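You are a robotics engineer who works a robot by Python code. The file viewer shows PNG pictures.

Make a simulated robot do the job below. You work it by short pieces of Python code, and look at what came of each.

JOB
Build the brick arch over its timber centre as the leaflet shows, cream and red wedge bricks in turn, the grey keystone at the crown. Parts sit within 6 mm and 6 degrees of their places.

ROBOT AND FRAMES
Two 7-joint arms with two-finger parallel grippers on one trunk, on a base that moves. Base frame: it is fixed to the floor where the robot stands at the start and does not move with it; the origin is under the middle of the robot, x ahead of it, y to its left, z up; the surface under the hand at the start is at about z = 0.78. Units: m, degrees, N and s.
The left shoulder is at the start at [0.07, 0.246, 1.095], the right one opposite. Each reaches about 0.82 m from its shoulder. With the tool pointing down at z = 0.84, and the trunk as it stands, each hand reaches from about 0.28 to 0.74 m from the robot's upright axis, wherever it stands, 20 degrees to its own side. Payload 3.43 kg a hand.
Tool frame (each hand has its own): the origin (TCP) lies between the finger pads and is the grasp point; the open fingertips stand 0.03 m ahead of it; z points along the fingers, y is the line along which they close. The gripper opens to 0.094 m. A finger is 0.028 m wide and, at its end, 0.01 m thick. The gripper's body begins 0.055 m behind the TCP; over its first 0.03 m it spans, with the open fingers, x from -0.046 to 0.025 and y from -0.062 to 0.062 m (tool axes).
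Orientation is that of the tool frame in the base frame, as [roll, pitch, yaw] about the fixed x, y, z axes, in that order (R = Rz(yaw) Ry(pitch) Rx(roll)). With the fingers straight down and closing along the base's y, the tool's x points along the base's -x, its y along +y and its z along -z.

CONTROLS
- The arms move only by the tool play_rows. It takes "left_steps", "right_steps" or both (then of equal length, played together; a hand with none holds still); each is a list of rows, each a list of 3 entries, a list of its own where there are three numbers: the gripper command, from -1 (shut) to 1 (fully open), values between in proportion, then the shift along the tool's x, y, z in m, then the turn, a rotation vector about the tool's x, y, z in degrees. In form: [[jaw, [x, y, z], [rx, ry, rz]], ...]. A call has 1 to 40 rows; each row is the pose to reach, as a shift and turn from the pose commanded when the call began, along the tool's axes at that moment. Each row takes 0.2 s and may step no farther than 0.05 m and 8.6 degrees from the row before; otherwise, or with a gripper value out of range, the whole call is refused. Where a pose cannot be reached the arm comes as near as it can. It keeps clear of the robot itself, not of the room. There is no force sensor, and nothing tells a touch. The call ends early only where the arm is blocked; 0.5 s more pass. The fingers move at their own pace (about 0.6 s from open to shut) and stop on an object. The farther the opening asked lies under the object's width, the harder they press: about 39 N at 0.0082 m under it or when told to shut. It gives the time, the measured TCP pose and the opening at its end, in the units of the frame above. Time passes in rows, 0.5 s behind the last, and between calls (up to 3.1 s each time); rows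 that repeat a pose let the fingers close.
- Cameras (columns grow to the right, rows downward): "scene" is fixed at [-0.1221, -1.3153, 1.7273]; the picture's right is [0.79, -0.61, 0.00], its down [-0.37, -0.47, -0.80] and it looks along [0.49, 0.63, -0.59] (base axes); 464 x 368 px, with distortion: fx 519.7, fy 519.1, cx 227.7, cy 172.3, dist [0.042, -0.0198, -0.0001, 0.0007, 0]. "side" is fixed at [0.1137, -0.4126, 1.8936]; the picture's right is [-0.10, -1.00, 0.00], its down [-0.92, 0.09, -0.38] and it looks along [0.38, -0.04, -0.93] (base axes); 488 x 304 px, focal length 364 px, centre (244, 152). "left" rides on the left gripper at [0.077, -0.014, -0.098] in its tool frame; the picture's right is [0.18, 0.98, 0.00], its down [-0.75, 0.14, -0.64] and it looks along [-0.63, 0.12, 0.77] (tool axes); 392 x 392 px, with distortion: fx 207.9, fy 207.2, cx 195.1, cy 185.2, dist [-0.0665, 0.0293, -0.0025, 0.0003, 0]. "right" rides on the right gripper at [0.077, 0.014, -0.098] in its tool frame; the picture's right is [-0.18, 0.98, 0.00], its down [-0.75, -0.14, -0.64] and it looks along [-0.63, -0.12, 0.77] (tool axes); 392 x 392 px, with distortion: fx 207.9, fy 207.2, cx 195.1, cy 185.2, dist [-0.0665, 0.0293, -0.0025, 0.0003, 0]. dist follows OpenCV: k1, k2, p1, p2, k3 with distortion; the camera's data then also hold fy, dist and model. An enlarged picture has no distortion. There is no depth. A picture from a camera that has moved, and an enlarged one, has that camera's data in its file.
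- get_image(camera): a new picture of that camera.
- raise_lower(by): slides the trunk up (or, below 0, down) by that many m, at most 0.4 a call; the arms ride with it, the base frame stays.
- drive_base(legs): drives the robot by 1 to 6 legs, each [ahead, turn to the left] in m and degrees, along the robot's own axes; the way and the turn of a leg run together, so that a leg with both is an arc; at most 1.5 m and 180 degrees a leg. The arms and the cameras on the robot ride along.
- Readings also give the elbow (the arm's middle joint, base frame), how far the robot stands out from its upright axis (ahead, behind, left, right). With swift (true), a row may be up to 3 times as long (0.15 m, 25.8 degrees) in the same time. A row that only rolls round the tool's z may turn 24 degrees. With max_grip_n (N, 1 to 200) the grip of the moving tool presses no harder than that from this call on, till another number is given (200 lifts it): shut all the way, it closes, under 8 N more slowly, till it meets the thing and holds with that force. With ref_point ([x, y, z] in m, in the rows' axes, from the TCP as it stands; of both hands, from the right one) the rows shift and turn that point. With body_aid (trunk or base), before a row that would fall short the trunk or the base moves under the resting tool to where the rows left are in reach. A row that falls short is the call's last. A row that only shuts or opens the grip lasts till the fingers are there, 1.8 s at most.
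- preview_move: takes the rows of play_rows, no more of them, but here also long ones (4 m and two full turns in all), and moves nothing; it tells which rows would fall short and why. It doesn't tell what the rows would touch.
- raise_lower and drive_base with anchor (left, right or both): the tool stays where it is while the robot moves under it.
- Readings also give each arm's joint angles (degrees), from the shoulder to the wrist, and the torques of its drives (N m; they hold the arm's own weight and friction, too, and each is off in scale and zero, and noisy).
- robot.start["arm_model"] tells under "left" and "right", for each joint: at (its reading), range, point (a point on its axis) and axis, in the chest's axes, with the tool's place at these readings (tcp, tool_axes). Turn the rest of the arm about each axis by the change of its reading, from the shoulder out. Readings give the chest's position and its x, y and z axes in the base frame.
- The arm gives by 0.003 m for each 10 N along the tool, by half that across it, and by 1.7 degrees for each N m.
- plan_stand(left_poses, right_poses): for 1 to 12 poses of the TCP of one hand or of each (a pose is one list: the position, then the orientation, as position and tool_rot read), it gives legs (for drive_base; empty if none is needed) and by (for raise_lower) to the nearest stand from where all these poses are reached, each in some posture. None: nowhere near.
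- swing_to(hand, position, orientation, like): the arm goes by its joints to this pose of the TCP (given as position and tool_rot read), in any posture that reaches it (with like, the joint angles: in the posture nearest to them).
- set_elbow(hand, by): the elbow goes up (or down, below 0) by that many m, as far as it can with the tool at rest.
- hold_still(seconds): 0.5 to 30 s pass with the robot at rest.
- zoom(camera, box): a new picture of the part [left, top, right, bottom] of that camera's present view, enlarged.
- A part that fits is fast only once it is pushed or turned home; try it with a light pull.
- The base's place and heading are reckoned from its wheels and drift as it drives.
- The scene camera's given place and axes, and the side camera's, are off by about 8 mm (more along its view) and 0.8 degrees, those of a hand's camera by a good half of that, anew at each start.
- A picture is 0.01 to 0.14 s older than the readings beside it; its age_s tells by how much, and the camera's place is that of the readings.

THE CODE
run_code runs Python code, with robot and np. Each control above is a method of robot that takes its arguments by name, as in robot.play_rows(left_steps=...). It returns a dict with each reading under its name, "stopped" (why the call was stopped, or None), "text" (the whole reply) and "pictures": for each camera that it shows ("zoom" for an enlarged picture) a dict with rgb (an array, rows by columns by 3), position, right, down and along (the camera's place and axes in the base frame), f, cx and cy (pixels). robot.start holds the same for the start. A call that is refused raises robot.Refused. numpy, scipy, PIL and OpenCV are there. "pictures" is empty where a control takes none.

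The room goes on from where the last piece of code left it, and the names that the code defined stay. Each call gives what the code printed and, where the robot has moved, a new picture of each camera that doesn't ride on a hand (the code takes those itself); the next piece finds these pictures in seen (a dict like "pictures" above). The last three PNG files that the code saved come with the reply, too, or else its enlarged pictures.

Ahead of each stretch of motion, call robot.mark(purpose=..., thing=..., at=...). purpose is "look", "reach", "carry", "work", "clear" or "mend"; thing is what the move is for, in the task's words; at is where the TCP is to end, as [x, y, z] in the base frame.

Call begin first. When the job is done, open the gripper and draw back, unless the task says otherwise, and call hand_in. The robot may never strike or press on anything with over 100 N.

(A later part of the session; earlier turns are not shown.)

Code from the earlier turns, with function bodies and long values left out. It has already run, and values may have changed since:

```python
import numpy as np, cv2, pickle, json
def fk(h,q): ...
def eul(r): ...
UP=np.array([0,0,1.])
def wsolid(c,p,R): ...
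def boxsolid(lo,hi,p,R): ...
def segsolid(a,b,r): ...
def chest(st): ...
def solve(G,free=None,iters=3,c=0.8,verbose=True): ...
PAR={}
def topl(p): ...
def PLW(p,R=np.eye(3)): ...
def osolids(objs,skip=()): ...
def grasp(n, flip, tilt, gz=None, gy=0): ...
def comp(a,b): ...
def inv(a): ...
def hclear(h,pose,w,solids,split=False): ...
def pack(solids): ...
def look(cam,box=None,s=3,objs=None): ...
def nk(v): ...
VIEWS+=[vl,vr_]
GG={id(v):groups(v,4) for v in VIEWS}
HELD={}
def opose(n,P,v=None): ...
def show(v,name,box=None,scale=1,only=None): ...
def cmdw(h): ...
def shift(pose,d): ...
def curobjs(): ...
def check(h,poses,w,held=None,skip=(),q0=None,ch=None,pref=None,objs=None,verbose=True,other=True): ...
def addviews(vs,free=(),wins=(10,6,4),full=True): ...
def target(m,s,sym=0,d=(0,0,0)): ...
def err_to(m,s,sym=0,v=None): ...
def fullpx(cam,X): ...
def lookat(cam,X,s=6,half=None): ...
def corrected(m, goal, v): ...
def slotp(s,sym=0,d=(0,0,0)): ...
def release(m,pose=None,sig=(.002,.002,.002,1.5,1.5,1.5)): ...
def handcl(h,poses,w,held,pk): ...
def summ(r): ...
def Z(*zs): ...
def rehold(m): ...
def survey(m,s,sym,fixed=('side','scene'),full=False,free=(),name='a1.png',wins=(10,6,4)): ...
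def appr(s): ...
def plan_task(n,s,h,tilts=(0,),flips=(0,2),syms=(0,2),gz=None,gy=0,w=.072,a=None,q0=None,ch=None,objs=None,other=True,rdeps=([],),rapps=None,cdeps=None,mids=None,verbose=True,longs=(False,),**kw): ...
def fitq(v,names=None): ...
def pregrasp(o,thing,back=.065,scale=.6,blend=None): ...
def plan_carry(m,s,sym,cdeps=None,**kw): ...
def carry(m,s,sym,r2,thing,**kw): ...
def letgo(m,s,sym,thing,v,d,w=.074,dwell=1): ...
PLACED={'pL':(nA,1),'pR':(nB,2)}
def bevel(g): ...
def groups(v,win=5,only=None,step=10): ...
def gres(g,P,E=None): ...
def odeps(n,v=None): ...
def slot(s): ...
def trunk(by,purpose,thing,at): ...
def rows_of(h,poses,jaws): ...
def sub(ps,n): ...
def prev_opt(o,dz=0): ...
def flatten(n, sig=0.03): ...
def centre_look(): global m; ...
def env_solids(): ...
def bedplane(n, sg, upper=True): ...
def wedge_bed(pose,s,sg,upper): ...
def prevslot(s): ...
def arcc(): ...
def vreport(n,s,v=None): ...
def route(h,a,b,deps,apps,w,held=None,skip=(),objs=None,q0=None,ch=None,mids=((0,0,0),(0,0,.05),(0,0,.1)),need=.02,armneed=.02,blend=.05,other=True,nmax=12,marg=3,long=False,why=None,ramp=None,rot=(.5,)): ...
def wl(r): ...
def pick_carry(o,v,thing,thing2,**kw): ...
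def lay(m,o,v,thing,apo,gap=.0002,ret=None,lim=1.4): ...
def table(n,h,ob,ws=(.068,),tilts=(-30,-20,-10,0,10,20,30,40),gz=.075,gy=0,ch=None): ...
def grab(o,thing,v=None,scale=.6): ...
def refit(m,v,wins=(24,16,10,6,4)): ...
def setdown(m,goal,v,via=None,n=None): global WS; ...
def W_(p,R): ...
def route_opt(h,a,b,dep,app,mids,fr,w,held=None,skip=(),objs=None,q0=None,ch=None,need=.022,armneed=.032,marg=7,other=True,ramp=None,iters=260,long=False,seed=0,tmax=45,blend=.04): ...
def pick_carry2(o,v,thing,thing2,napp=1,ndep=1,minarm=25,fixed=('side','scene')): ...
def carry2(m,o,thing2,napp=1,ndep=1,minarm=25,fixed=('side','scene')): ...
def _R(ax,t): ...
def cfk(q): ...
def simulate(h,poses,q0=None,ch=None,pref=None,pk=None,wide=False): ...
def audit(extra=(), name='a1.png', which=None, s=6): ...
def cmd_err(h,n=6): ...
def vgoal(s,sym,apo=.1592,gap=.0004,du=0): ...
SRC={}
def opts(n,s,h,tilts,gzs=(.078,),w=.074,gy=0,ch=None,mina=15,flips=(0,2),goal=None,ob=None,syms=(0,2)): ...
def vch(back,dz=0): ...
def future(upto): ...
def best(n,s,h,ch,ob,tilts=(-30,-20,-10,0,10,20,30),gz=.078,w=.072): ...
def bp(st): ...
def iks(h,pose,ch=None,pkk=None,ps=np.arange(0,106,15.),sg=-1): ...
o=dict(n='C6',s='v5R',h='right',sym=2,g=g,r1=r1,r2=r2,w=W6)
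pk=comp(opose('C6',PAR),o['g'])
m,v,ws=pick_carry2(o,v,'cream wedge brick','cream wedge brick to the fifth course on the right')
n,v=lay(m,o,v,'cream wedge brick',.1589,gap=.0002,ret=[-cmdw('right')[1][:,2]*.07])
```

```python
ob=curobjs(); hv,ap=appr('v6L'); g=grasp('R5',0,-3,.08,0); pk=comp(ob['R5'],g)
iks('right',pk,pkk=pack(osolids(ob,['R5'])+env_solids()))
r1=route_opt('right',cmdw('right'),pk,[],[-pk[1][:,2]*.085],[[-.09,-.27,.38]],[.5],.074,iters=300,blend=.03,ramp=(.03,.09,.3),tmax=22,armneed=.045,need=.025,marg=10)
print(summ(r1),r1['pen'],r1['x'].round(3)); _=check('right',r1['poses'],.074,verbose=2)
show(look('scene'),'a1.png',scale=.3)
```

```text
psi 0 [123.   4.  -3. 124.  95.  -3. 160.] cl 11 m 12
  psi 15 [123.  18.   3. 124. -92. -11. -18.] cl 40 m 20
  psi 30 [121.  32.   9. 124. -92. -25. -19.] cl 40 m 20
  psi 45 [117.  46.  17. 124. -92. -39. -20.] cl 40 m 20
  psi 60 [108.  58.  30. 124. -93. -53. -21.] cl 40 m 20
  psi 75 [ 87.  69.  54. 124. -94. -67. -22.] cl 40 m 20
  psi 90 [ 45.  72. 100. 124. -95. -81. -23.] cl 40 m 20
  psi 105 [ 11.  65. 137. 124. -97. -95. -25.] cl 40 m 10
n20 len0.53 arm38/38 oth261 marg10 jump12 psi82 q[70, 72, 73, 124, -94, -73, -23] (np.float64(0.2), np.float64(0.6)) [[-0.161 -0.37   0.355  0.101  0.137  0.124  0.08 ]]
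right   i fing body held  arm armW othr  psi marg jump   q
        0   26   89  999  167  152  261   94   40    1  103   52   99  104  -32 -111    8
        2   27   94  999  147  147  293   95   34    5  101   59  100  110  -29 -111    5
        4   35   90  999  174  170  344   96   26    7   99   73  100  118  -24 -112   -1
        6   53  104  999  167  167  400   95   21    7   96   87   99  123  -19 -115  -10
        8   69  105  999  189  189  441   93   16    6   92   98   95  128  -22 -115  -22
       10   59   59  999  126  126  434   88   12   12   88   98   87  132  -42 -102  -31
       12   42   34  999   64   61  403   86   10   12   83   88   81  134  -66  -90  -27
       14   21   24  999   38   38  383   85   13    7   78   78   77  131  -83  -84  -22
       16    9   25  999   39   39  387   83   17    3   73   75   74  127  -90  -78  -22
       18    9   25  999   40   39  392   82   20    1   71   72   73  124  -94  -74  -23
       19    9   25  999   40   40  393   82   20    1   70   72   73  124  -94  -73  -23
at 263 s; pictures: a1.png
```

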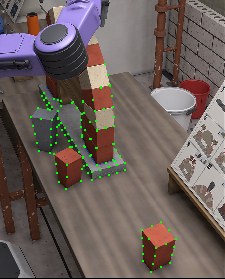

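```python
best2=None
for sd,mids in enumerate(([[-.115,-.29,.25],[-.06,-.15,.45]],[[-.12,-.24,.24],[-.09,-.05,.44]],[[-.11,-.33,.27],[-.02,-.17,.49]])):
    r2=route_opt('right',pk,comp(shift(vgoal('v6L',2),hv),g),[UP*.04],ap[0],mids,[.2,.7],.06,held=('R5',inv(g)),skip=['R5'],q0=r1['q'],ramp=(.04,.012,.35),iters=350,blend=.03,tmax=18,armneed=.04,need=.025,marg=9,seed=sd)
    print(summ(r2),r2['pen'],r2['x'].round(3))
    if best2 is None or (sum(r2['pen']),r2['len'])<(sum(best2['pen']),best2['len']): best2=r2
r2=best2
_=check('right',r2['poses'],.06,held=('R5',inv(g)),skip=['R5'],q0=r1['q'],verbose=2)
for p in r2['poses'][::2]: print(topl(p[0]).round(3),end=' ')
o=dict(n='R5',s='v6L',h='right',sym=2,g=g,r1=r1,r2=r2,w=.074)
print(prev_opt(o))
show(look('scene'),'a1.png',scale=.3)
```

```text
n27 len0.81 arm39/39 oth42 marg9 jump8 psi79 q[106, -1, 88, 65, -29, -133, 31] (np.float64(0.1), 0.0) [[-0.123 -0.318  0.221  0.481  0.092  0.003  0.07 ]
 [-0.029 -0.218  0.573  0.596  0.007  0.014 -0.158]]
n22 len0.61 arm40/39 oth42 marg9 jump14 psi72 q[110, -1, 83, 65, -27, -127, 27] (0, 0.0) [[-0.146 -0.184  0.223  0.391 -0.139  0.025  0.021]
 [-0.088 -0.007  0.453  0.493 -0.075  0.002 -0.078]]
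n27 len0.78 arm39/39 oth42 marg9 jump9 psi81 q[105, -1, 90, 65, -30, -135, 33] (0, 0.0) [[-0.126 -0.355  0.245  0.321 -0.077  0.053 -0.196]
 [-0.011 -0.137  0.543  0.798 -0.041 -0.036 -0.05 ]]
right   i fing body held  arm armW othr  psi marg jump   q
        0   28   25    9   40   39  391   82   19    1   71   73   73  125  -93  -75  -22
        2   47   28   34   43   43  370   85   14    6   76   74   75  130  -88  -83  -16
        4   51   43   52   60   60  294   88    9   14   84   62   75  135  -76 -104    9
        6   62   44   37   62   62  232   84   11    9   95   49   76  133  -57 -115   27
        8   52   35   66   53   53  192   79   18    7  104   38   79  126  -43 -119   34
       10   39   22   53   55   55  150   75   28    5  111   29   82  116  -31 -121   36
       12   34   71   35  102  102  123   71   40    7  117   20   84  103  -23 -124   37
       14   74   72   56  134  114  111   68   32   10  120    9   84   84  -16 -129   35
       16   42   85   32  119   95   79   68   21   11  118   -2   83   63  -15 -135   30
       18   23   57   13  106   82   63   71   20    3  113   -3   83   62  -22 -131   27
       20   16   41    6   93   67   46   72   21    2  110   -2   83   65  -26 -128   27
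       21   14   36    4   90   64   42   72   22    1  110   -1   83   65  -27 -127   27
[-0.119 -0.267  0.089] [-0.122 -0.258  0.128] [-0.135 -0.217  0.182] [-0.135 -0.171  0.24 ] [-0.126 -0.126  0.299] [-0.112 -0.081  0.357] [-0.092 -0.035  0.412] [-0.058  0.014  0.456] [-0.012  0.052  0.466] [-0.     0.059  0.43 ] [-0.     0.057  0.406] every row is in reach
at 263 s; pictures: scene, side, a1.png
```

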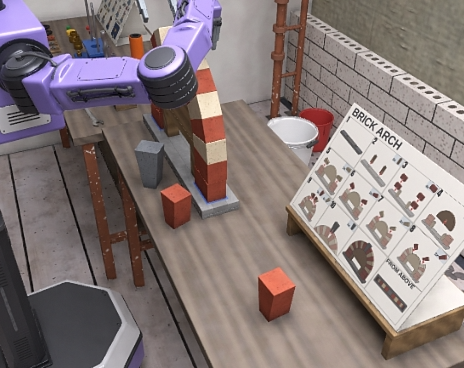

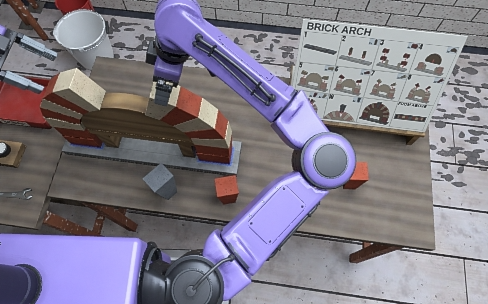

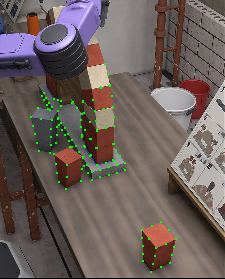

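```python
r2b=route_opt('right',pk,comp(shift(vgoal('v6L',2),hv),g),[UP*.04],ap[0],[[-.146,-.184,.225],[-.095,-.007,.46]],[.39,.5],.06,held=('R5',inv(g)),skip=['R5'],q0=r1['q'],ramp=(.04,.012,.35),iters=500,blend=.03,tmax=30,armneed=.04,need=.031,marg=8,seed=5)
print(summ(r2b),r2b['pen'],r2b['x'].round(3)); _=check('right',r2b['poses'],.06,held=('R5',inv(g)),skip=['R5'],q0=r1['q'],verbose=3)
if sum(r2b['pen'])<1.5: o['r2']=r2b
t=prev_opt(o); print(t)
if t.startswith('every'):
    v=pregrasp(o,'red wedge brick',back=.07)
    addviews([v],free=['W2'],full=False); print(PAR['W2'],fitq(v))
    w1=look('scene'); show(w1,'a2.png',scale=.8)
```

```text
n22 len0.62 arm40/39 oth42 marg9 jump15 psi74 q[109, -1, 84, 65, -28, -129, 28] (0, 0.0) [[-0.132 -0.199  0.2    0.281 -0.092 -0.023 -0.094]
 [-0.109  0.014  0.448  0.686 -0.008 -0.01  -0.034]]
right   i fing body held  arm armW othr  psi marg jump   q
        0   28   25    9   40   39  391   82   19    1   71   73   73  125  -93  -75  -22
        3   51   34   43   52   52  337   87   11   14   79   70   75  133  -85  -91   -1
        4   54   38   48   59   59  300   88    9   15   83   64   76  135  -79 -101   14
        6   53   39   31   60   60  242   86   10    8   93   52   79  134  -63 -110   30
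        9   47   32   61   51   51  170   80   20    6  105   36   84  124  -42 -115   38
       12   49   74   47  100   99  113   74   39    7  114   20   87  105  -27 -121   39
       15   48   84   37  125  100   88   70   27   11  118    4   86   74  -17 -131   34
       18   23   57   13  104   80   63   72   20    3  112   -3   84   62  -22 -132   28
       21   14   36    4   88   62   42   74   22    1  109   -1   84   65  -28 -129   28
every row is in reach
min clear [ 20.  24. 999.  37.  37. 262.] psi 85.0
right t 267.1 stop None err mm [ 1.9 -0.3 -0.6] deg [-0.01 -0.   -0.11] w 0.0746 psi 84 q [80.1, 78.0, 74.2, 131.4, -82.7, -83.6, -21.2] chest z 1.2526
n 393 med 0.466 inl 0.891
{'P3@s': (64, 0.59), 'P4@s': (66, 0.26), 'R5': (114, 0.55), 'C4@s': (41, 0.59), 'K': (20, 0.17), 'PL': (89, 0.48)}
n 392 med 0.501 inl 0.895
[ 0.0002 -0.0055  0.0001 -0.0075 -0.0046 -0.4497] {'P3@s': (64, 0.54), 'P4@s': (67, 0.23), 'R5': (114, 0.53), 'C4@s': (41, 0.59), 'K': (19, 0.21), 'PL': (87, 0.55)}
at 267 s; pictures: scene, side, a1.png, a2.png
```

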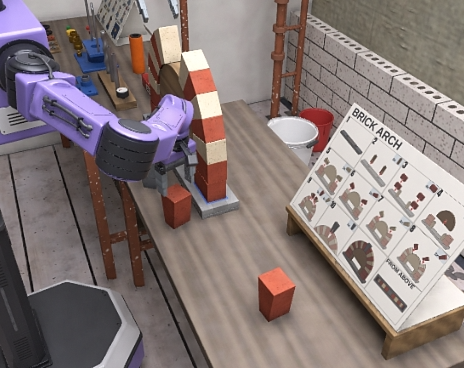

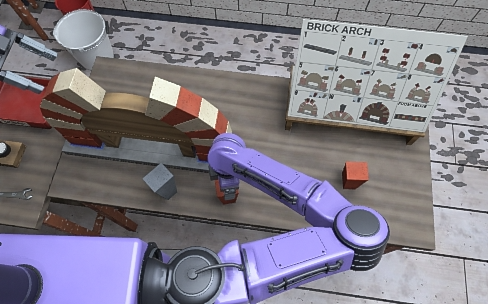

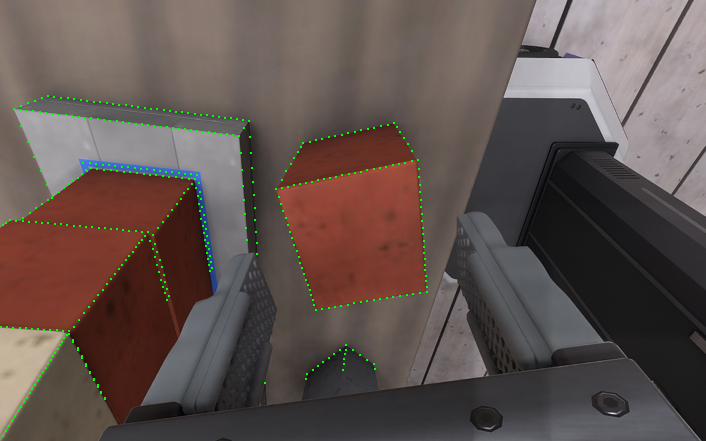

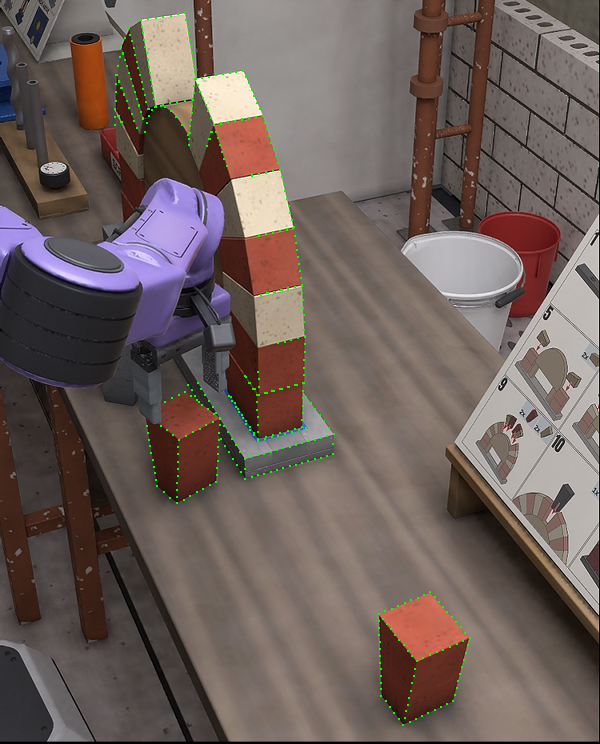

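```python
X=PLW([0,0,.35])[0]; wa=[lookat('side',X,6,(85,45)),lookat('scene',X,6,(45,50))]
addviews(wa,free=[],full=False,wins=(5,4))
ks=['o_'+PLACED[s][0] for s in('v4L','v4R','v5L','v5R')]; solve(sum(GG.values(),[]),free=ks,iters=2,verbose=False)
for s in('v4L','v4R','v5L','v5R'): print(vreport(PLACED[s][0],s))
m,v,ws=pick_carry2(o,v,'red wedge brick','red wedge brick to the sixth course on the left')
```

```text
n 1085 med 0.377 inl 0.894
v4L gap in/out 0.35 0.32 apo 159.01 | off nominal: u 0.3 rad -1.5 tan -0.5 ang 0.49
v4R gap in/out 1.50 0.29 apo 158.81 | off nominal: u -0.2 rad -0.6 tan -1.3 ang 0.32
v5L gap in/out 0.94 0.68 apo 158.87 | off nominal: u -0.9 rad -1.5 tan -0.2 ang 0.27
v5R gap in/out 0.88 0.67 apo 158.45 | off nominal: u 0.4 rad -1.1 tan -1.2 ang 0.32
min clear [  8.  25. 999.  39.  39. 383.]
right t 269.7 stop None err mm [ 0.7 -2.5 -1.3] deg [-0.01  0.1  -0.26] w 0.0605 psi 80 q [74.1, 71.4, 68.7, 123.9, -94.1, -72.4, -22.5] chest z 1.2526
n 274 med 0.276 inl 0.796
R5@h in hand [-0.8367 -0.5076 -0.13  ] [ 0.142   0.1253 -0.4031] {'P3@s': (25, 0.82), 'P4@s': (61, 0.19), 'R5@h': (123, 0.45), 'PL': (66, 0.17)}
carry clear [15. 26.  4. 40. 40. 42.] marg 9.0 every row is in reach
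right t 275.3 stop None err mm [ 0.7 -0.9 -1.4] deg [0.05 0.02 0.06] w 0.0605 psi 72 q [109.7, -0.8, 82.8, 65.8, -27.2, -127.0, 26.8] chest z 1.2538
n 227 med 0.28 inl 0.793
hand only [ 1.02 -1.54  7.13] [0.01 0.05 0.03] | all [ 0.83 -1.48  6.84] [0.03 0.2  0.13] | in hand [ 0.0032 -0.0003  0.0799 -0.0079  0.1824 -0.4916]
v6L gap in/out 4.75 4.76 apo 166.46 | off nominal: u 1.0 rad 6.3 tan 3.1 ang 0.24 [{'R5@hx': (125, 0.51)}, {'R5@hx': (10, 0.2)}, {'R5@hx': (29, 0.11)}]
at 275 s; pictures: scene, side, a2.png, a1.png, a3.png
```

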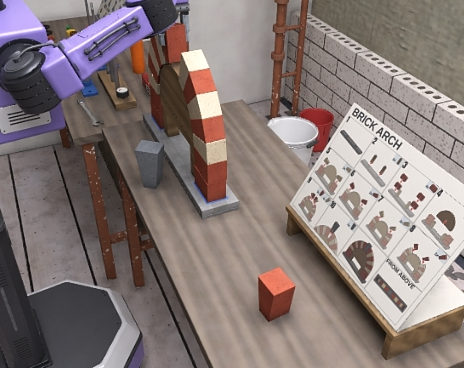

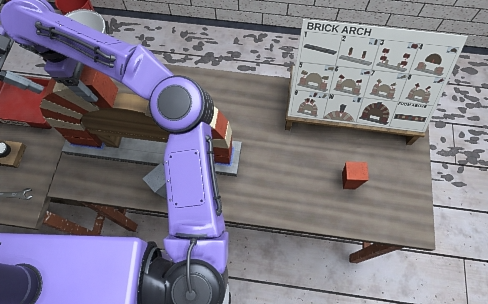

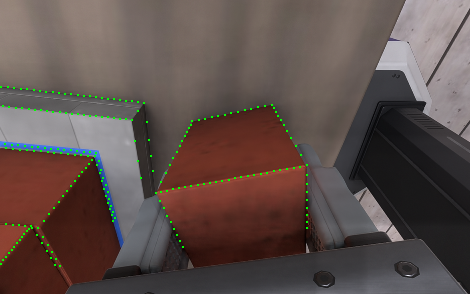

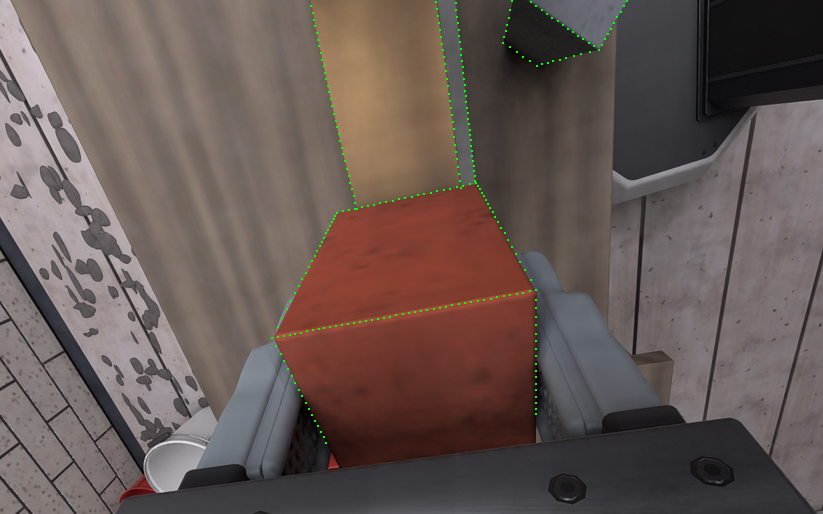

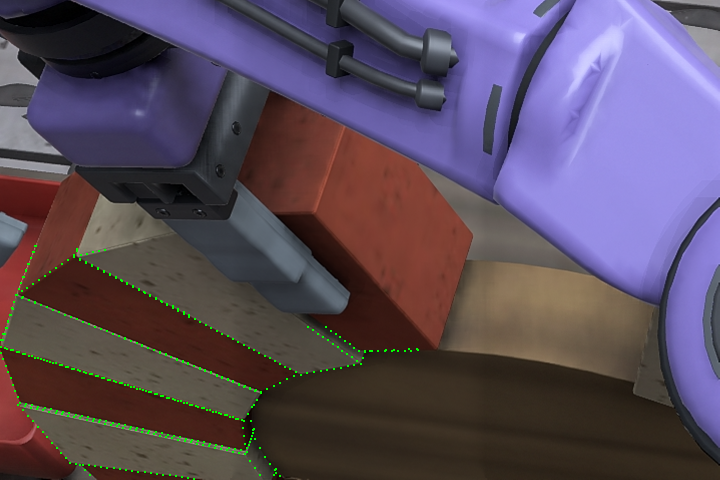

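```python
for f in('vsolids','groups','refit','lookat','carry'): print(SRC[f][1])
vl=look('left'); show(vl,'a1.png',scale=.7)
```

```text
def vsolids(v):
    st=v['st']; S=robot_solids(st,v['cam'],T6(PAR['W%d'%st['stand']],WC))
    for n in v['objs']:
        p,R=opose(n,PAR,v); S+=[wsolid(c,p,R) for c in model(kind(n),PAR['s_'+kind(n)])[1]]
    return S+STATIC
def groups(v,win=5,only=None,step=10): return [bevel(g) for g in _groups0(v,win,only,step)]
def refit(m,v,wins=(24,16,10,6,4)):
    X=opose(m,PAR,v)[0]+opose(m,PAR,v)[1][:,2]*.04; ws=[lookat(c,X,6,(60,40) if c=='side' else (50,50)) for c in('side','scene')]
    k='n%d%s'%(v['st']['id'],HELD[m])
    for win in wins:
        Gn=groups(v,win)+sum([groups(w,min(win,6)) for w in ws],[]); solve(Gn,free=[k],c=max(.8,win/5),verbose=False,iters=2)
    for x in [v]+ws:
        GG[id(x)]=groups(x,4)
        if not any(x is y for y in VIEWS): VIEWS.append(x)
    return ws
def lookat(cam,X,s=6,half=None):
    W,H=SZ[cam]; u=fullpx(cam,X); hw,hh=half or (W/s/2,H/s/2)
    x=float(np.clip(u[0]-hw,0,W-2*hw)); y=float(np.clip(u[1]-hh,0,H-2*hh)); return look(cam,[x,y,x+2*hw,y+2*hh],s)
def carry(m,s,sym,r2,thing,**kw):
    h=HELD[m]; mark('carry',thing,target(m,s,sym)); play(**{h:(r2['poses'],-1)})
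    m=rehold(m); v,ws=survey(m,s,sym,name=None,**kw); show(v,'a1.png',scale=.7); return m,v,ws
at 275 s; pictures: a1.png
```

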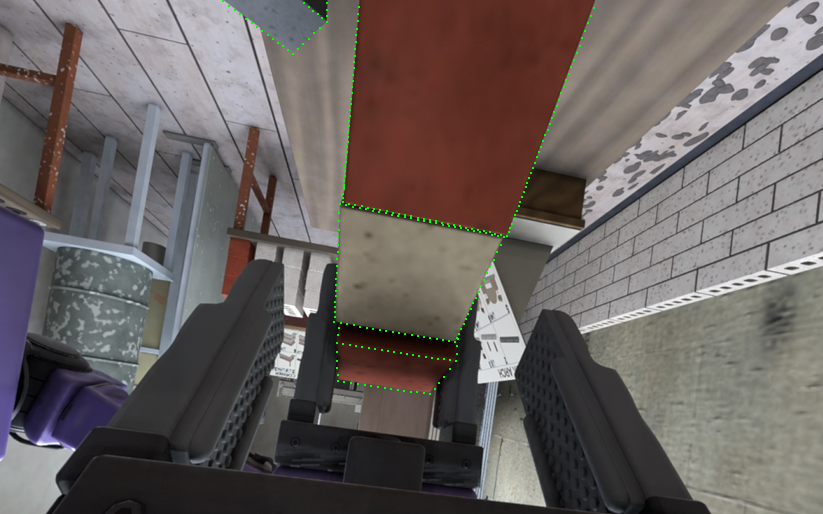

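```python
src='''
SLIM=True
def robot_solids(st,own=None,W=None):
    S=[]; cp,cR=chest(st); k=.62 if SLIM else 1
    for h in('left','right'):
        p=np.array(st[h+'_position']); R=eul(st[h+'_tool_rot']); w=st[h+'_width']/2
        for sg in(1,-1):
            y=sorted([sg*(w-.001),sg*(w+.0135)]); S.append(boxsolid([-.0155,y[0],0],[.0155,y[1],.032],p,R))
            y=sorted([sg*(w-.001),sg*(w+.021)]); S.append(boxsolid([-.0175,y[0],-.06],[.0175,y[1],.004],p,R))
        S.append(boxsolid([-.048,-.064,-.125],[.027,.064,-.053],p,R))
        if own!=h: S.append(boxsolid([0,-.035,-.14],[.105,.035,-.075],p,R))
        _,_,P,X=fk(h,st[h+'_joint angles']); P=P@cR.T+cp
        if own!=h: S+= [segsolid(p-R[:,2]*.13,P[5],.055*k),segsolid(P[5],P[5]+(X[5]@cR.T)*0.05*(1 if h=='left' else -1),.065*k)]
        if own!=h: S+= [segsolid(P[4],P[5],.065*k),segsolid(P[3],P[4],.08*k),segsolid(P[1],P[3],.08*k)]
    if W is not None: S=[wsolid(c,W[0],W[1]) for c in S]
    return S
def refit(m,v,wins=(24,16,10,6,4)):
    global VO
    h=HELD[m]; oh='left' if h=='right' else 'right'
    X=opose(m,PAR,v)[0]+opose(m,PAR,v)[1][:,2]*.04; ws=[lookat(c,X,6,(60,40) if c=='side' else (50,50)) for c in('side','scene')]
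    k='n%d%s'%(v['st']['id'],h); ks=[k]
    if np.linalg.norm(cmdw(oh)[0]-X)<.3: VO=look(oh); ws.append(VO); ks.append(nk(VO))
    for win in wins:
        Gn=groups(v,win)+sum([groups(w,min(win,6)) for w in ws],[]); solve(Gn,free=ks,c=max(.8,win/5),verbose=False,iters=2)
    for x in [v]+ws:
        GG[id(x)]=groups(x,4)
        if not any(x is y for y in VIEWS): VIEWS.append(x)
    return ws
'''
open('lib20.py','w').write(src); exec(src)
ws=refit(m,v,wins=(8,6,4)); print(vreport(m,'v6L',v),[fitq(x,[m,'C3@s']) for x in [v]+ws]); show(ws[0],'a1.png'); show(ws[1],'a2.png'); show(ws[2],'a3.png',scale=.6)
```

```text
v6L gap in/out 4.56 4.55 apo 166.18 | off nominal: u 1.0 rad 6.0 tan 2.9 ang 0.25 [{'R5@hx': (126, 0.49)}, {'R5@hx': (50, 0.84), 'C3@s': (44, 0.3)}, {'R5@hx': (65, 0.35), 'C3@s': (38, 0.42)}, {'R5@hx': (46, 1.02), 'C3@s': (74, 0.52)}]
at 275 s; pictures: a1.png, a2.png, a3.png
```

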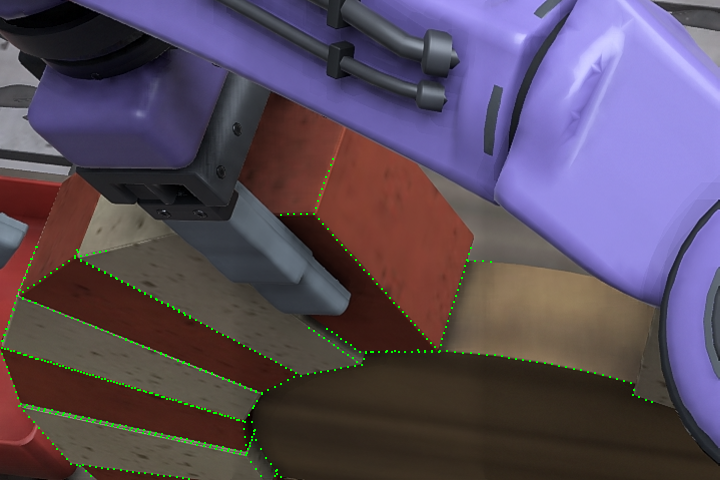

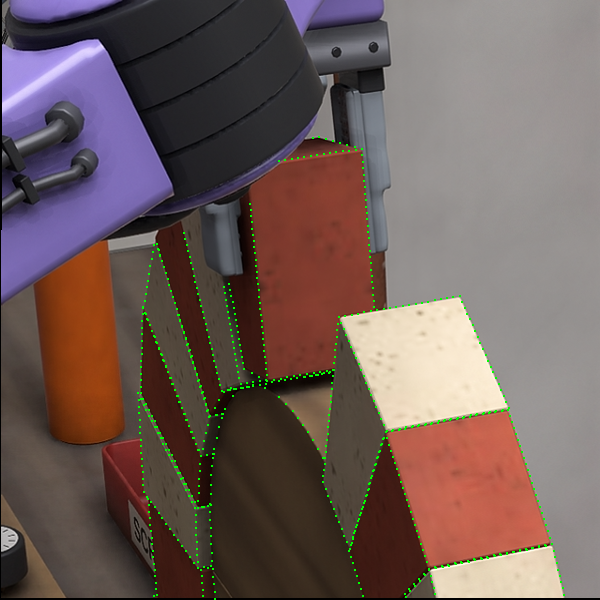

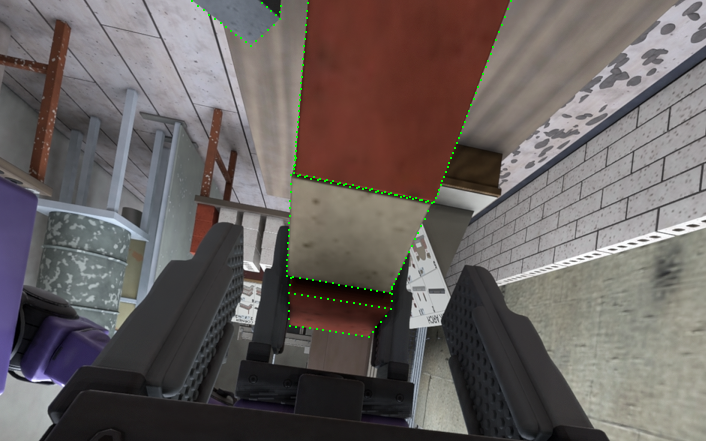

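```python
v=setdown(m,vgoal('v6L',2,apo=.1587,gap=.0000),v); print(vreport(m,'v6L',v),[fitq(x,[m,'C3@s']) for x in [v]+WS]); show(WS[0],'a1.png'); show(WS[2],'a3.png',scale=.6)
```

```text
right t 276.4 stop None err mm [ 0.5 -1.5 -0.8] deg [-0.06 -0.15 -0.23] w 0.0605 psi 72 q [109.2, -0.9, 82.3, 66.4, -28.4, -125.8, 27.1] chest z 1.2538
v6L gap in/out 1.38 1.09 apo 158.97 | off nominal: u 0.4 rad -1.2 tan 0.5 ang 0.35 [{'R5@hx': (125, 0.44)}, {'R5@hx': (50, 0.81), 'C3@s': (33, 0.19)}, {'R5@hx': (66, 0.4), 'C3@s': (26, 0.32)}, {'R5@hx': (43, 1.47), 'C3@s': (74, 0.44)}]
at 276 s; pictures: scene, side, a1.png, a3.png
```

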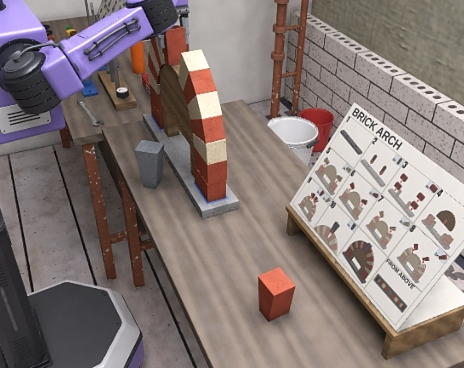

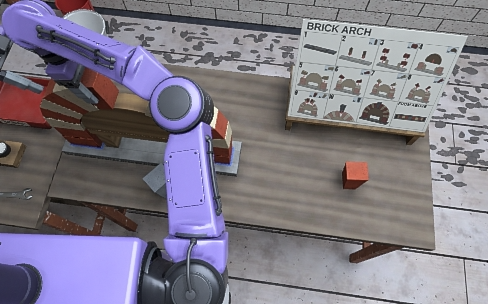

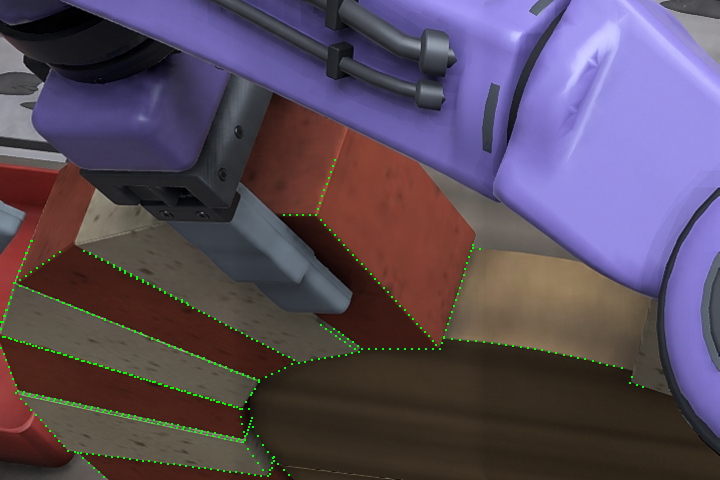

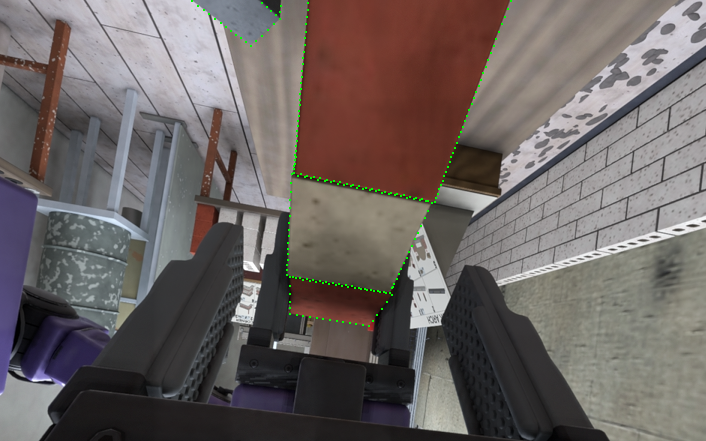

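```python
v=setdown(m,vgoal('v6L',2,apo=.1588,gap=.0000),v); print(vreport(m,'v6L',v),[fitq(x,[m,'C3@s']) for x in [v]+WS]); show(WS[0],'a1.png'); show(WS[2],'a3.png',scale=.6)
```

```text
right t 277.2 stop None err mm [ 0.  -2.3 -0.5] deg [-0.31 -0.26 -0.  ] w 0.0605 psi 72 q [109.2, -1.2, 82.3, 66.3, -28.5, -125.8, 26.6] chest z 1.2541
v6L gap in/out 0.91 0.53 apo 158.98 | off nominal: u 0.1 rad -1.2 tan -0.0 ang 0.40 [{'R5@hx': (126, 0.44)}, {'R5@hx': (48, 0.72), 'C3@s': (31, 0.6)}, {'R5@hx': (66, 0.42), 'C3@s': (27, 0.88)}, {'R5@hx': (42, 1.29), 'C3@s': (73, 0.34)}]
at 277 s; pictures: scene, side, a1.png, a3.png
```

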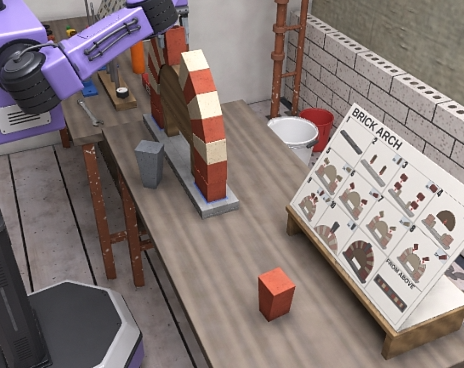

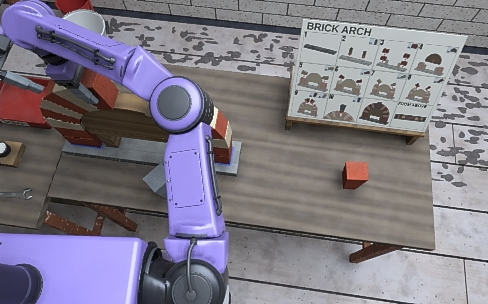

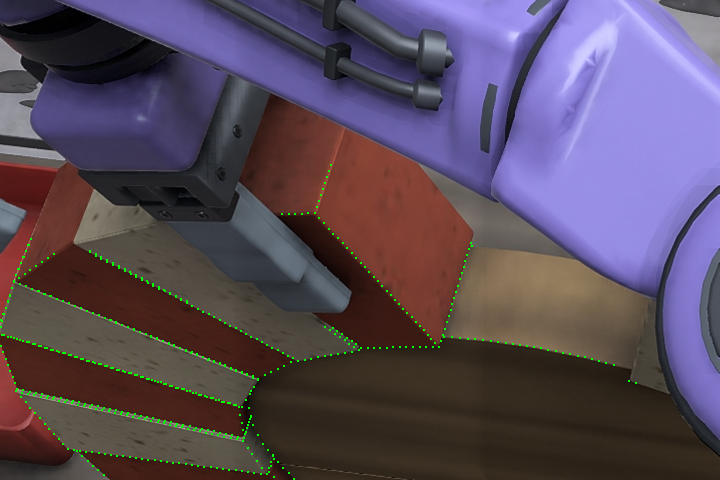

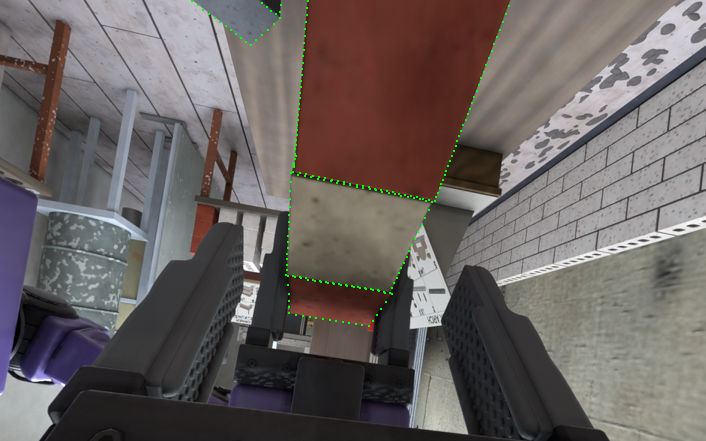

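```python
n=letgo(m,'v6L',2,'red wedge brick',v,[-cmdw('right')[1][:,2]*.07+PLW([0,0,0])[1][:,1]*-.008],w=.08)
print(vreport(n,'v6L'))
w1=lookat('side',PLW([0,.04,.35])[0],6,(80,45)); show(w1,'a1.png')
```

```text
min clear [ 12.  36. 999.  92.  65.  39.]
right t 279.3 stop None err mm [-0.8 -1.6 -2.2] deg [-0.    0.17  0.  ] w 0.0802 psi 68 q [116.1, -5.0, 82.9, 57.6, -16.6, -134.9, 28.3] chest z 1.2537
n 1132 med 0.364 inl 0.883
R5@s v6L [ 0.31 -0.66 -1.07] [-0.32  0.08 -0.03] [{'R5@s': (114, 0.38)}, {'R5@s': (63, 0.49)}, {'R5@s': (96, 0.29)}]
v6L gap in/out 1.15 0.56 apo 158.97 | off nominal: u 0.4 rad -1.2 tan 0.1 ang 0.33
at 279 s; pictures: scene, side, a2.png, a1.png
```

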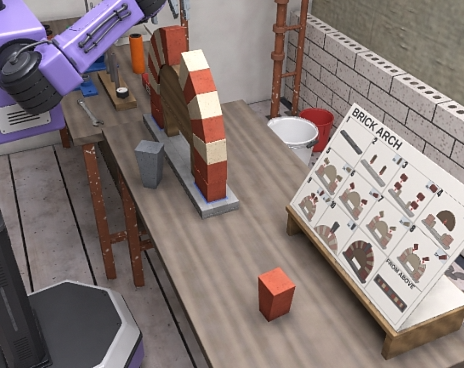

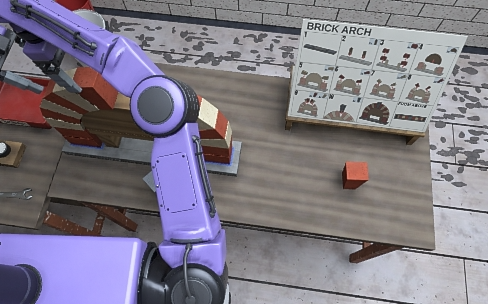

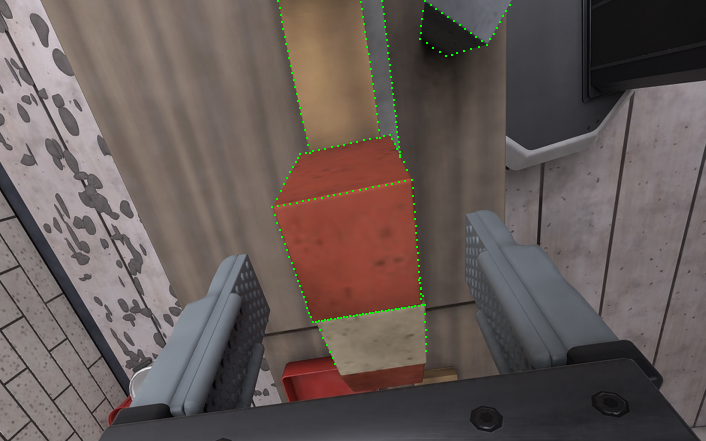

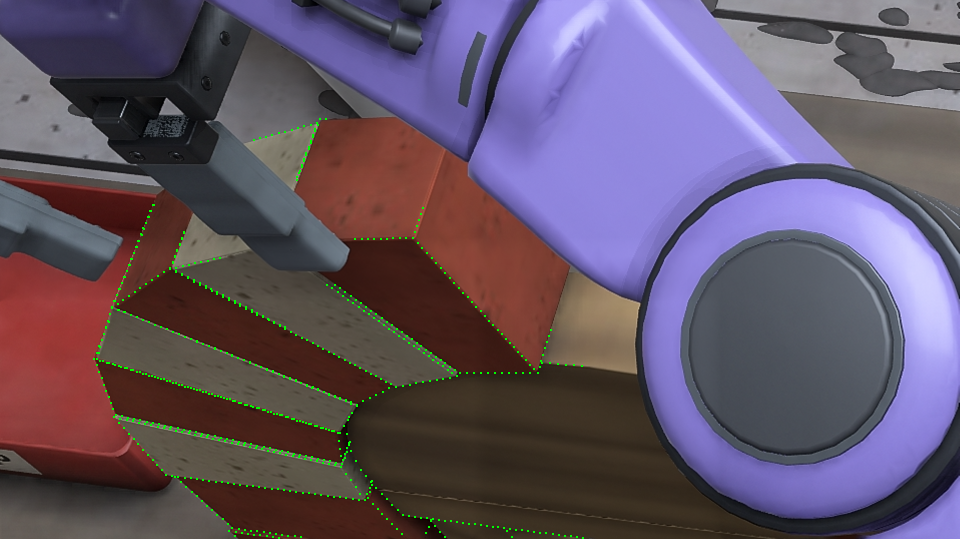

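```python
ob=curobjs(); hv,ap=appr('v6R'); g=grasp('R6',0,0,.08,0); pk=comp(ob['R6'],g)
print(np.round(np.array(hclear('right',comp(vgoal('v6R',2),g),.06,osolids(ob,['R6']),1))*1e3,1))
r1=route_opt('right',cmdw('right'),pk,[],[-pk[1][:,2]*.085],[[0,-.16,.47],[-.01,-.5,.3]],[.3,.75],.074,iters=350,blend=.03,ramp=(.03,.09,.3),tmax=25,armneed=.05,need=.03,marg=10)
print(summ(r1),r1['pen'],r1['x'].round(3)); _=check('right',r1['poses'],.074,verbose=3)
r2=route_opt('right',pk,comp(shift(vgoal('v6R',2),hv),g),[UP*.04],[ap[0][0]],[[-.01,-.42,.35],[.0,-.16,.53]],[.3,.8],.06,held=('R6',inv(g)),skip=['R6'],q0=r1['q'],ramp=(.04,.012,.35),iters=450,blend=.03,tmax=35,armneed=.05,need=.025,marg=10)
print(summ(r2),r2['pen'],r2['x'].round(3))
_=check('right',r2['poses'],.06,held=('R6',inv(g)),skip=['R6'],q0=r1['q'],verbose=2)
o=dict(n='R6',s='v6R',h='right',sym=2,g=g,r1=r1,r2=r2,w=.074)
print(prev_opt(o))
show(look('scene'),'a1.png',scale=.3)
```

```text
[11.7 30.7]
n29 len0.86 arm113/89 oth74 marg20 jump8 psi63 q[72, 80, 74, 66, -59, -68, -88] (0, 0.0) [[-0.009 -0.039  0.507  0.805 -0.063  0.016 -0.053]
 [-0.016 -0.408  0.31   0.523  0.038  0.016  0.024]]
right   i fing body held  arm armW othr  psi marg jump   q
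        0   20   84  999  120   98   74   68   20    2  117   -3   83   59  -16 -135   29
        1   22   89  999  113   89   90   68   23    4  118   -0   83   63  -15 -135   29
        3   37   94  999  153  127  145   70   29    6  120   11   84   74  -14 -135   30
        6   32   85  999  147  147  226   78   31    7  118   33   85   94  -19 -133   27
        9   35   79  999  152  152  306   87   32    6  110   53   87  107  -28 -132   18
       12   67   89  999  161  160  398   92   32    6  101   70   91  112  -38 -128    1
       15  126  117  999  179  177  462   92   34    8   92   83   91  110  -50 -118  -22
       18  119  167  999  178  178  463   87   43    8   87   91   88  101  -59 -104  -46
       21   62  147  999  225  225  463   80   56    7   83   91   83   85  -62  -90  -68
       24    9   83  999  170  170  463   70   62    4   77   85   77   71  -61  -77  -83
       25    9   64  999  151  151  462   67   64    3   75   83   76   69  -60  -73  -85
       27    9   41  999  128  128  462   64   64    2   72   81   75   66  -59  -69  -87
       28    9   35  999  123  123  462   63   64    1   72   80   74   66  -59  -68  -88
n28 len0.83 arm107/105 oth176 marg31 jump8 psi88 q[102, 36, 93, 99, -41, -103, 13] (np.float64(0.0), 0.0) [[-0.007 -0.328  0.384  0.741 -0.118  0.007 -0.01 ]
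 [-0.01  -0.114  0.542  1.361  0.184 -0.123 -0.008]]
right   i fing body held  arm armW othr  psi marg jump   q
        0   59   80    9  136  136  462   64   65    1   73   81   75   67  -60  -70  -87
        2   95   88   48  175  175  463   70   61    5   77   86   77   74  -62  -77  -80
        4   96  134   94  217  217  463   78   56    8   82   90   81   88  -65  -86  -65
        6   99  168  109  203  203  463   84   45    8   86   91   85   99  -63  -96  -50
        8  147  143  107  166  165  463   89   37    8   90   89   89  107  -58 -106  -35
       10  126  120  105  185  181  462   93   32    7   94   84   92  112  -50 -115  -20
       12   93  116   72  161  158  439   95   31    6   99   78   95  113  -41 -121   -8
       14   75  127   42  187  185  392   96   32    3  103   71   97  112  -34 -120   -0
       16   67  129   28  193  172  341   97   34    4  105   66  101  110  -31 -113    2
       18   68  143   36  190  167  280   98   37    5  105   59  104  107  -31 -103    3
       20   61  116   32  184  150  217   95   43    8  107   47  103  101  -33 -101    9
       22   34   93   24  143  143  189   88   49    5  109   37   96   95  -32 -110   14
       24   24   59   13  113  113  180   88   47    3  106   36   94   97  -37 -107   14
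       26   17   42    6  108  107  178   88   45    2  103   36   93   99  -40 -104   13
       27   16   38    4  107  105  176   88   45    1  102   36   93   99  -41 -103   13
every row is in reach
at 279 s; pictures: scene, side, a1.png
```

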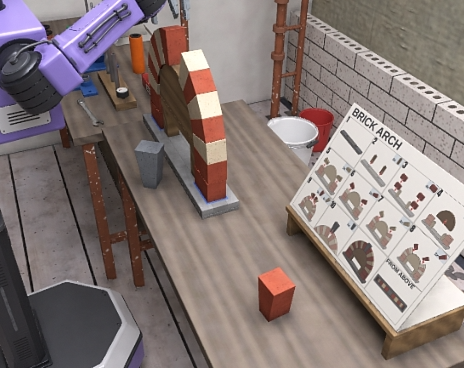

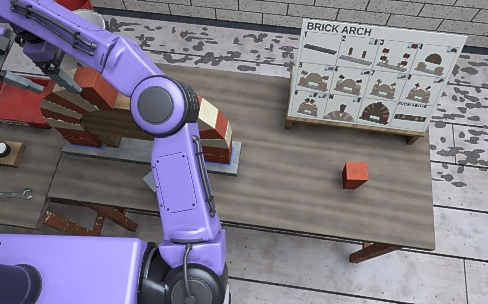

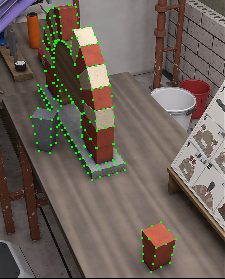

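```python
r1=route_opt('right',cmdw('right'),pk,[],[-pk[1][:,2]*.085],[[-.005,-.07,.51],[-.016,-.42,.33]],[.3,.75],.074,iters=0,blend=.03,ramp=(.03,.09,.3),armneed=.05,need=.03,marg=10)
print(summ(r1),r1['pen'],r1['L'][:,1:7].min(0).round(),r1['L'][:,1].round())
r2=route_opt('right',pk,comp(shift(vgoal('v6R',2),hv),g),[UP*.04],[ap[0][0]],[[-.01,-.36,.39],[-.005,-.12,.565]],[.4,.9],.06,held=('R6',inv(g)),skip=['R6'],q0=r1['q'],ramp=(.04,.012,.35),iters=0,blend=.03,armneed=.05,need=.025,marg=10)
print(summ(r2),r2['pen'],r2['L'][:,3].round())
o=dict(n='R6',s='v6R',h='right',sym=2,g=g,r1=r1,r2=r2,w=.074)
t=prev_opt(o); print(t)
if t.startswith('every') and sum(r1['pen'])<4:
    v=pregrasp(o,'red wedge brick',back=.07)
    ws,out=audit(name='a2.png')
```

```text
n29 len0.87 arm111/90 oth74 marg20 jump8 psi63 q[73, 80, 73, 66, -59, -68, -88] (0, 0.0) [  9.  35. 999. 111.  90.  74.] [ 19.  21.  24.  38.  47.  37.  46.  42.  53.  53.  62.  70.  89.  97. 116. 134. 153. 154. 132. 110.  88.  66.  46.  22.   9.   9.   9.   9.   9.]
n28 len0.86 arm107/104 oth176 marg34 jump7 psi90 q[100, 36, 96, 99, -42, -105, 14] (np.float64(8.7), 0.0) [  9.  26.  48.  72.  98. 111. 111. 110. 109. 128. 114. 105.  82.  69.  59.  61.  49.  54.  49.  53.  37.  18.  21.  18.  13.   9.   6.   4.]
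every row is in reach
min clear [ 19.  83. 999. 112.  92.  75.] psi 73.0
right t 284.9 stop None err mm [-1.2 -2.3 -1.6] deg [-0.12 -0.09  0.03] w 0.0744 psi 72 q [87.0, 86.7, 70.1, 73.3, -60.4, -80.5, -81.1] chest z 1.2547
n 112 med 0.578 inl 0.929
{'R6': (112, 0.58)}
pL A@s moved [-0.1 -0.1 -0. ] [ 0.   -0.02 -0.  ] n 56 (array([-0.68, -0.68,  0.1 ]), array([ 0.  , -0.02, -0.41]))
pR B@s moved [-0. -0. -0.] [ 0.   -0.01  0.01] n 17 (array([-0.38, -0.65,  0.01]), array([ 0.  , -0.01, -0.12]))
b1L P2@s moved [-0.   0.  -0.1] [ 0.01 -0.12 -0.  ] n 92 (array([-0.7 ,  1.28, -0.23]), array([ 0.  , -0.13, -0.17]))
b2L P1@s moved [-0.   0.1  0.1] [-0.1   0.05 -0.07] n 66 (array([ 0.71, -0.41,  0.42]), array([-0.1 ,  0.05, -0.31]))
b1R P4@s moved [ 0. -0. -0.] [-0.07 -0.07  0.01] n 57 (array([-0.64,  0.36, -0.05]), array([-0.07, -0.07, -0.09]))
b2R P3@s moved [ 0.  -0.  -0.2] [-0.03 -0.09 -0.  ] n 63 (array([ 0.39, -1.32, -0.06]), array([-0.03, -0.09,  0.33]))
c CB@s moved [-0.1 -0.1  0.1] [-0.02 -0.04  0.01] n 136 (array([ 0.29, -0.98, -0.02]), array([-0.02, -0.06,  0.07]))
v1L C1@s moved [0.  0.1 0.1] [0.03 0.1  0.03] n 93 v1L gap in/out 0.63 0.40 apo 160.25 | off nominal: u -0.9 rad -0.7 tan 0.2 ang 0.30
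v1R C4@s moved [-0.1 -0.1  0.1] [-0.13  0.09 -0.05] n 128 v1R gap in/out 0.88 0.97 apo 160.49 | off nominal: u -0.3 rad 1.5 tan -0.2 ang 0.20
v2L R2@s moved [0.  0.2 0. ] [ 0.03  0.01 -0.02] n 106 v2L gap in/out -0.00 0.01 apo 160.12 | off nominal: u 0.5 rad -0.7 tan -0.5 ang 0.25
v2R R3@s moved [-0.1 -0.1 -0. ] [ 0.07 -0.    0.01] n 132 v2R gap in/out 0.96 -0.26 apo 159.76 | off nominal: u -0.3 rad 0.7 tan -0.9 ang 0.45
v3L C2@s moved [ 0.1  0.4 -0.2] [-0.1   0.11  0.01] n 116 v3L gap in/out 0.79 -0.26 apo 159.00 | off nominal: u 0.3 rad -1.7 tan -0.9 ang 0.48
v3R C5@s moved [-0.4 -0.1  0.7] [ 0.04  0.13 -0.09] n 160 v3R gap in/out 0.44 1.27 apo 158.66 | off nominal: u 0.3 rad -0.4 tan -1.0 ang 0.42
v4L R1@s moved [ 0.1  0.1 -0. ] [ 0.11  0.07 -0.02] n 96 v4L gap in/out 0.72 1.07 apo 158.95 | off nominal: u 0.4 rad -1.5 tan -0.5 ang 0.39
v4R R4@s moved [-0.2 -0.1  0.7] [-0.07  0.02 -0.05] n 169 v4R gap in/out 1.47 0.45 apo 159.23 | off nominal: u -0.5 rad 0.0 tan -0.9 ang 0.25
v5L C3@s moved [ 0.1 -0.1 -0.2] [-0.   -0.05  0.03] n 137 v5L gap in/out 0.96 0.50 apo 158.60 | off nominal: u -0.9 rad -1.7 tan -0.2 ang 0.32
v5R C6@s moved [-0.1  0.  -0.1] [-0.04  0.09 -0.02] n 164 v5R gap in/out 0.60 0.34 apo 158.21 | off nominal: u 0.4 rad -1.2 tan -1.2 ang 0.22
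v6L R5@s moved [ 0.  -0.  -0.1] [ 0.07 -0.14 -0.03] n 224 v6L gap in/out 1.16 0.70 apo 158.77 | off nominal: u 0.3 rad -1.3 tan 0.2 ang 0.26
at 285 s; pictures: scene, side, a1.png, a2.png, a3.png
```

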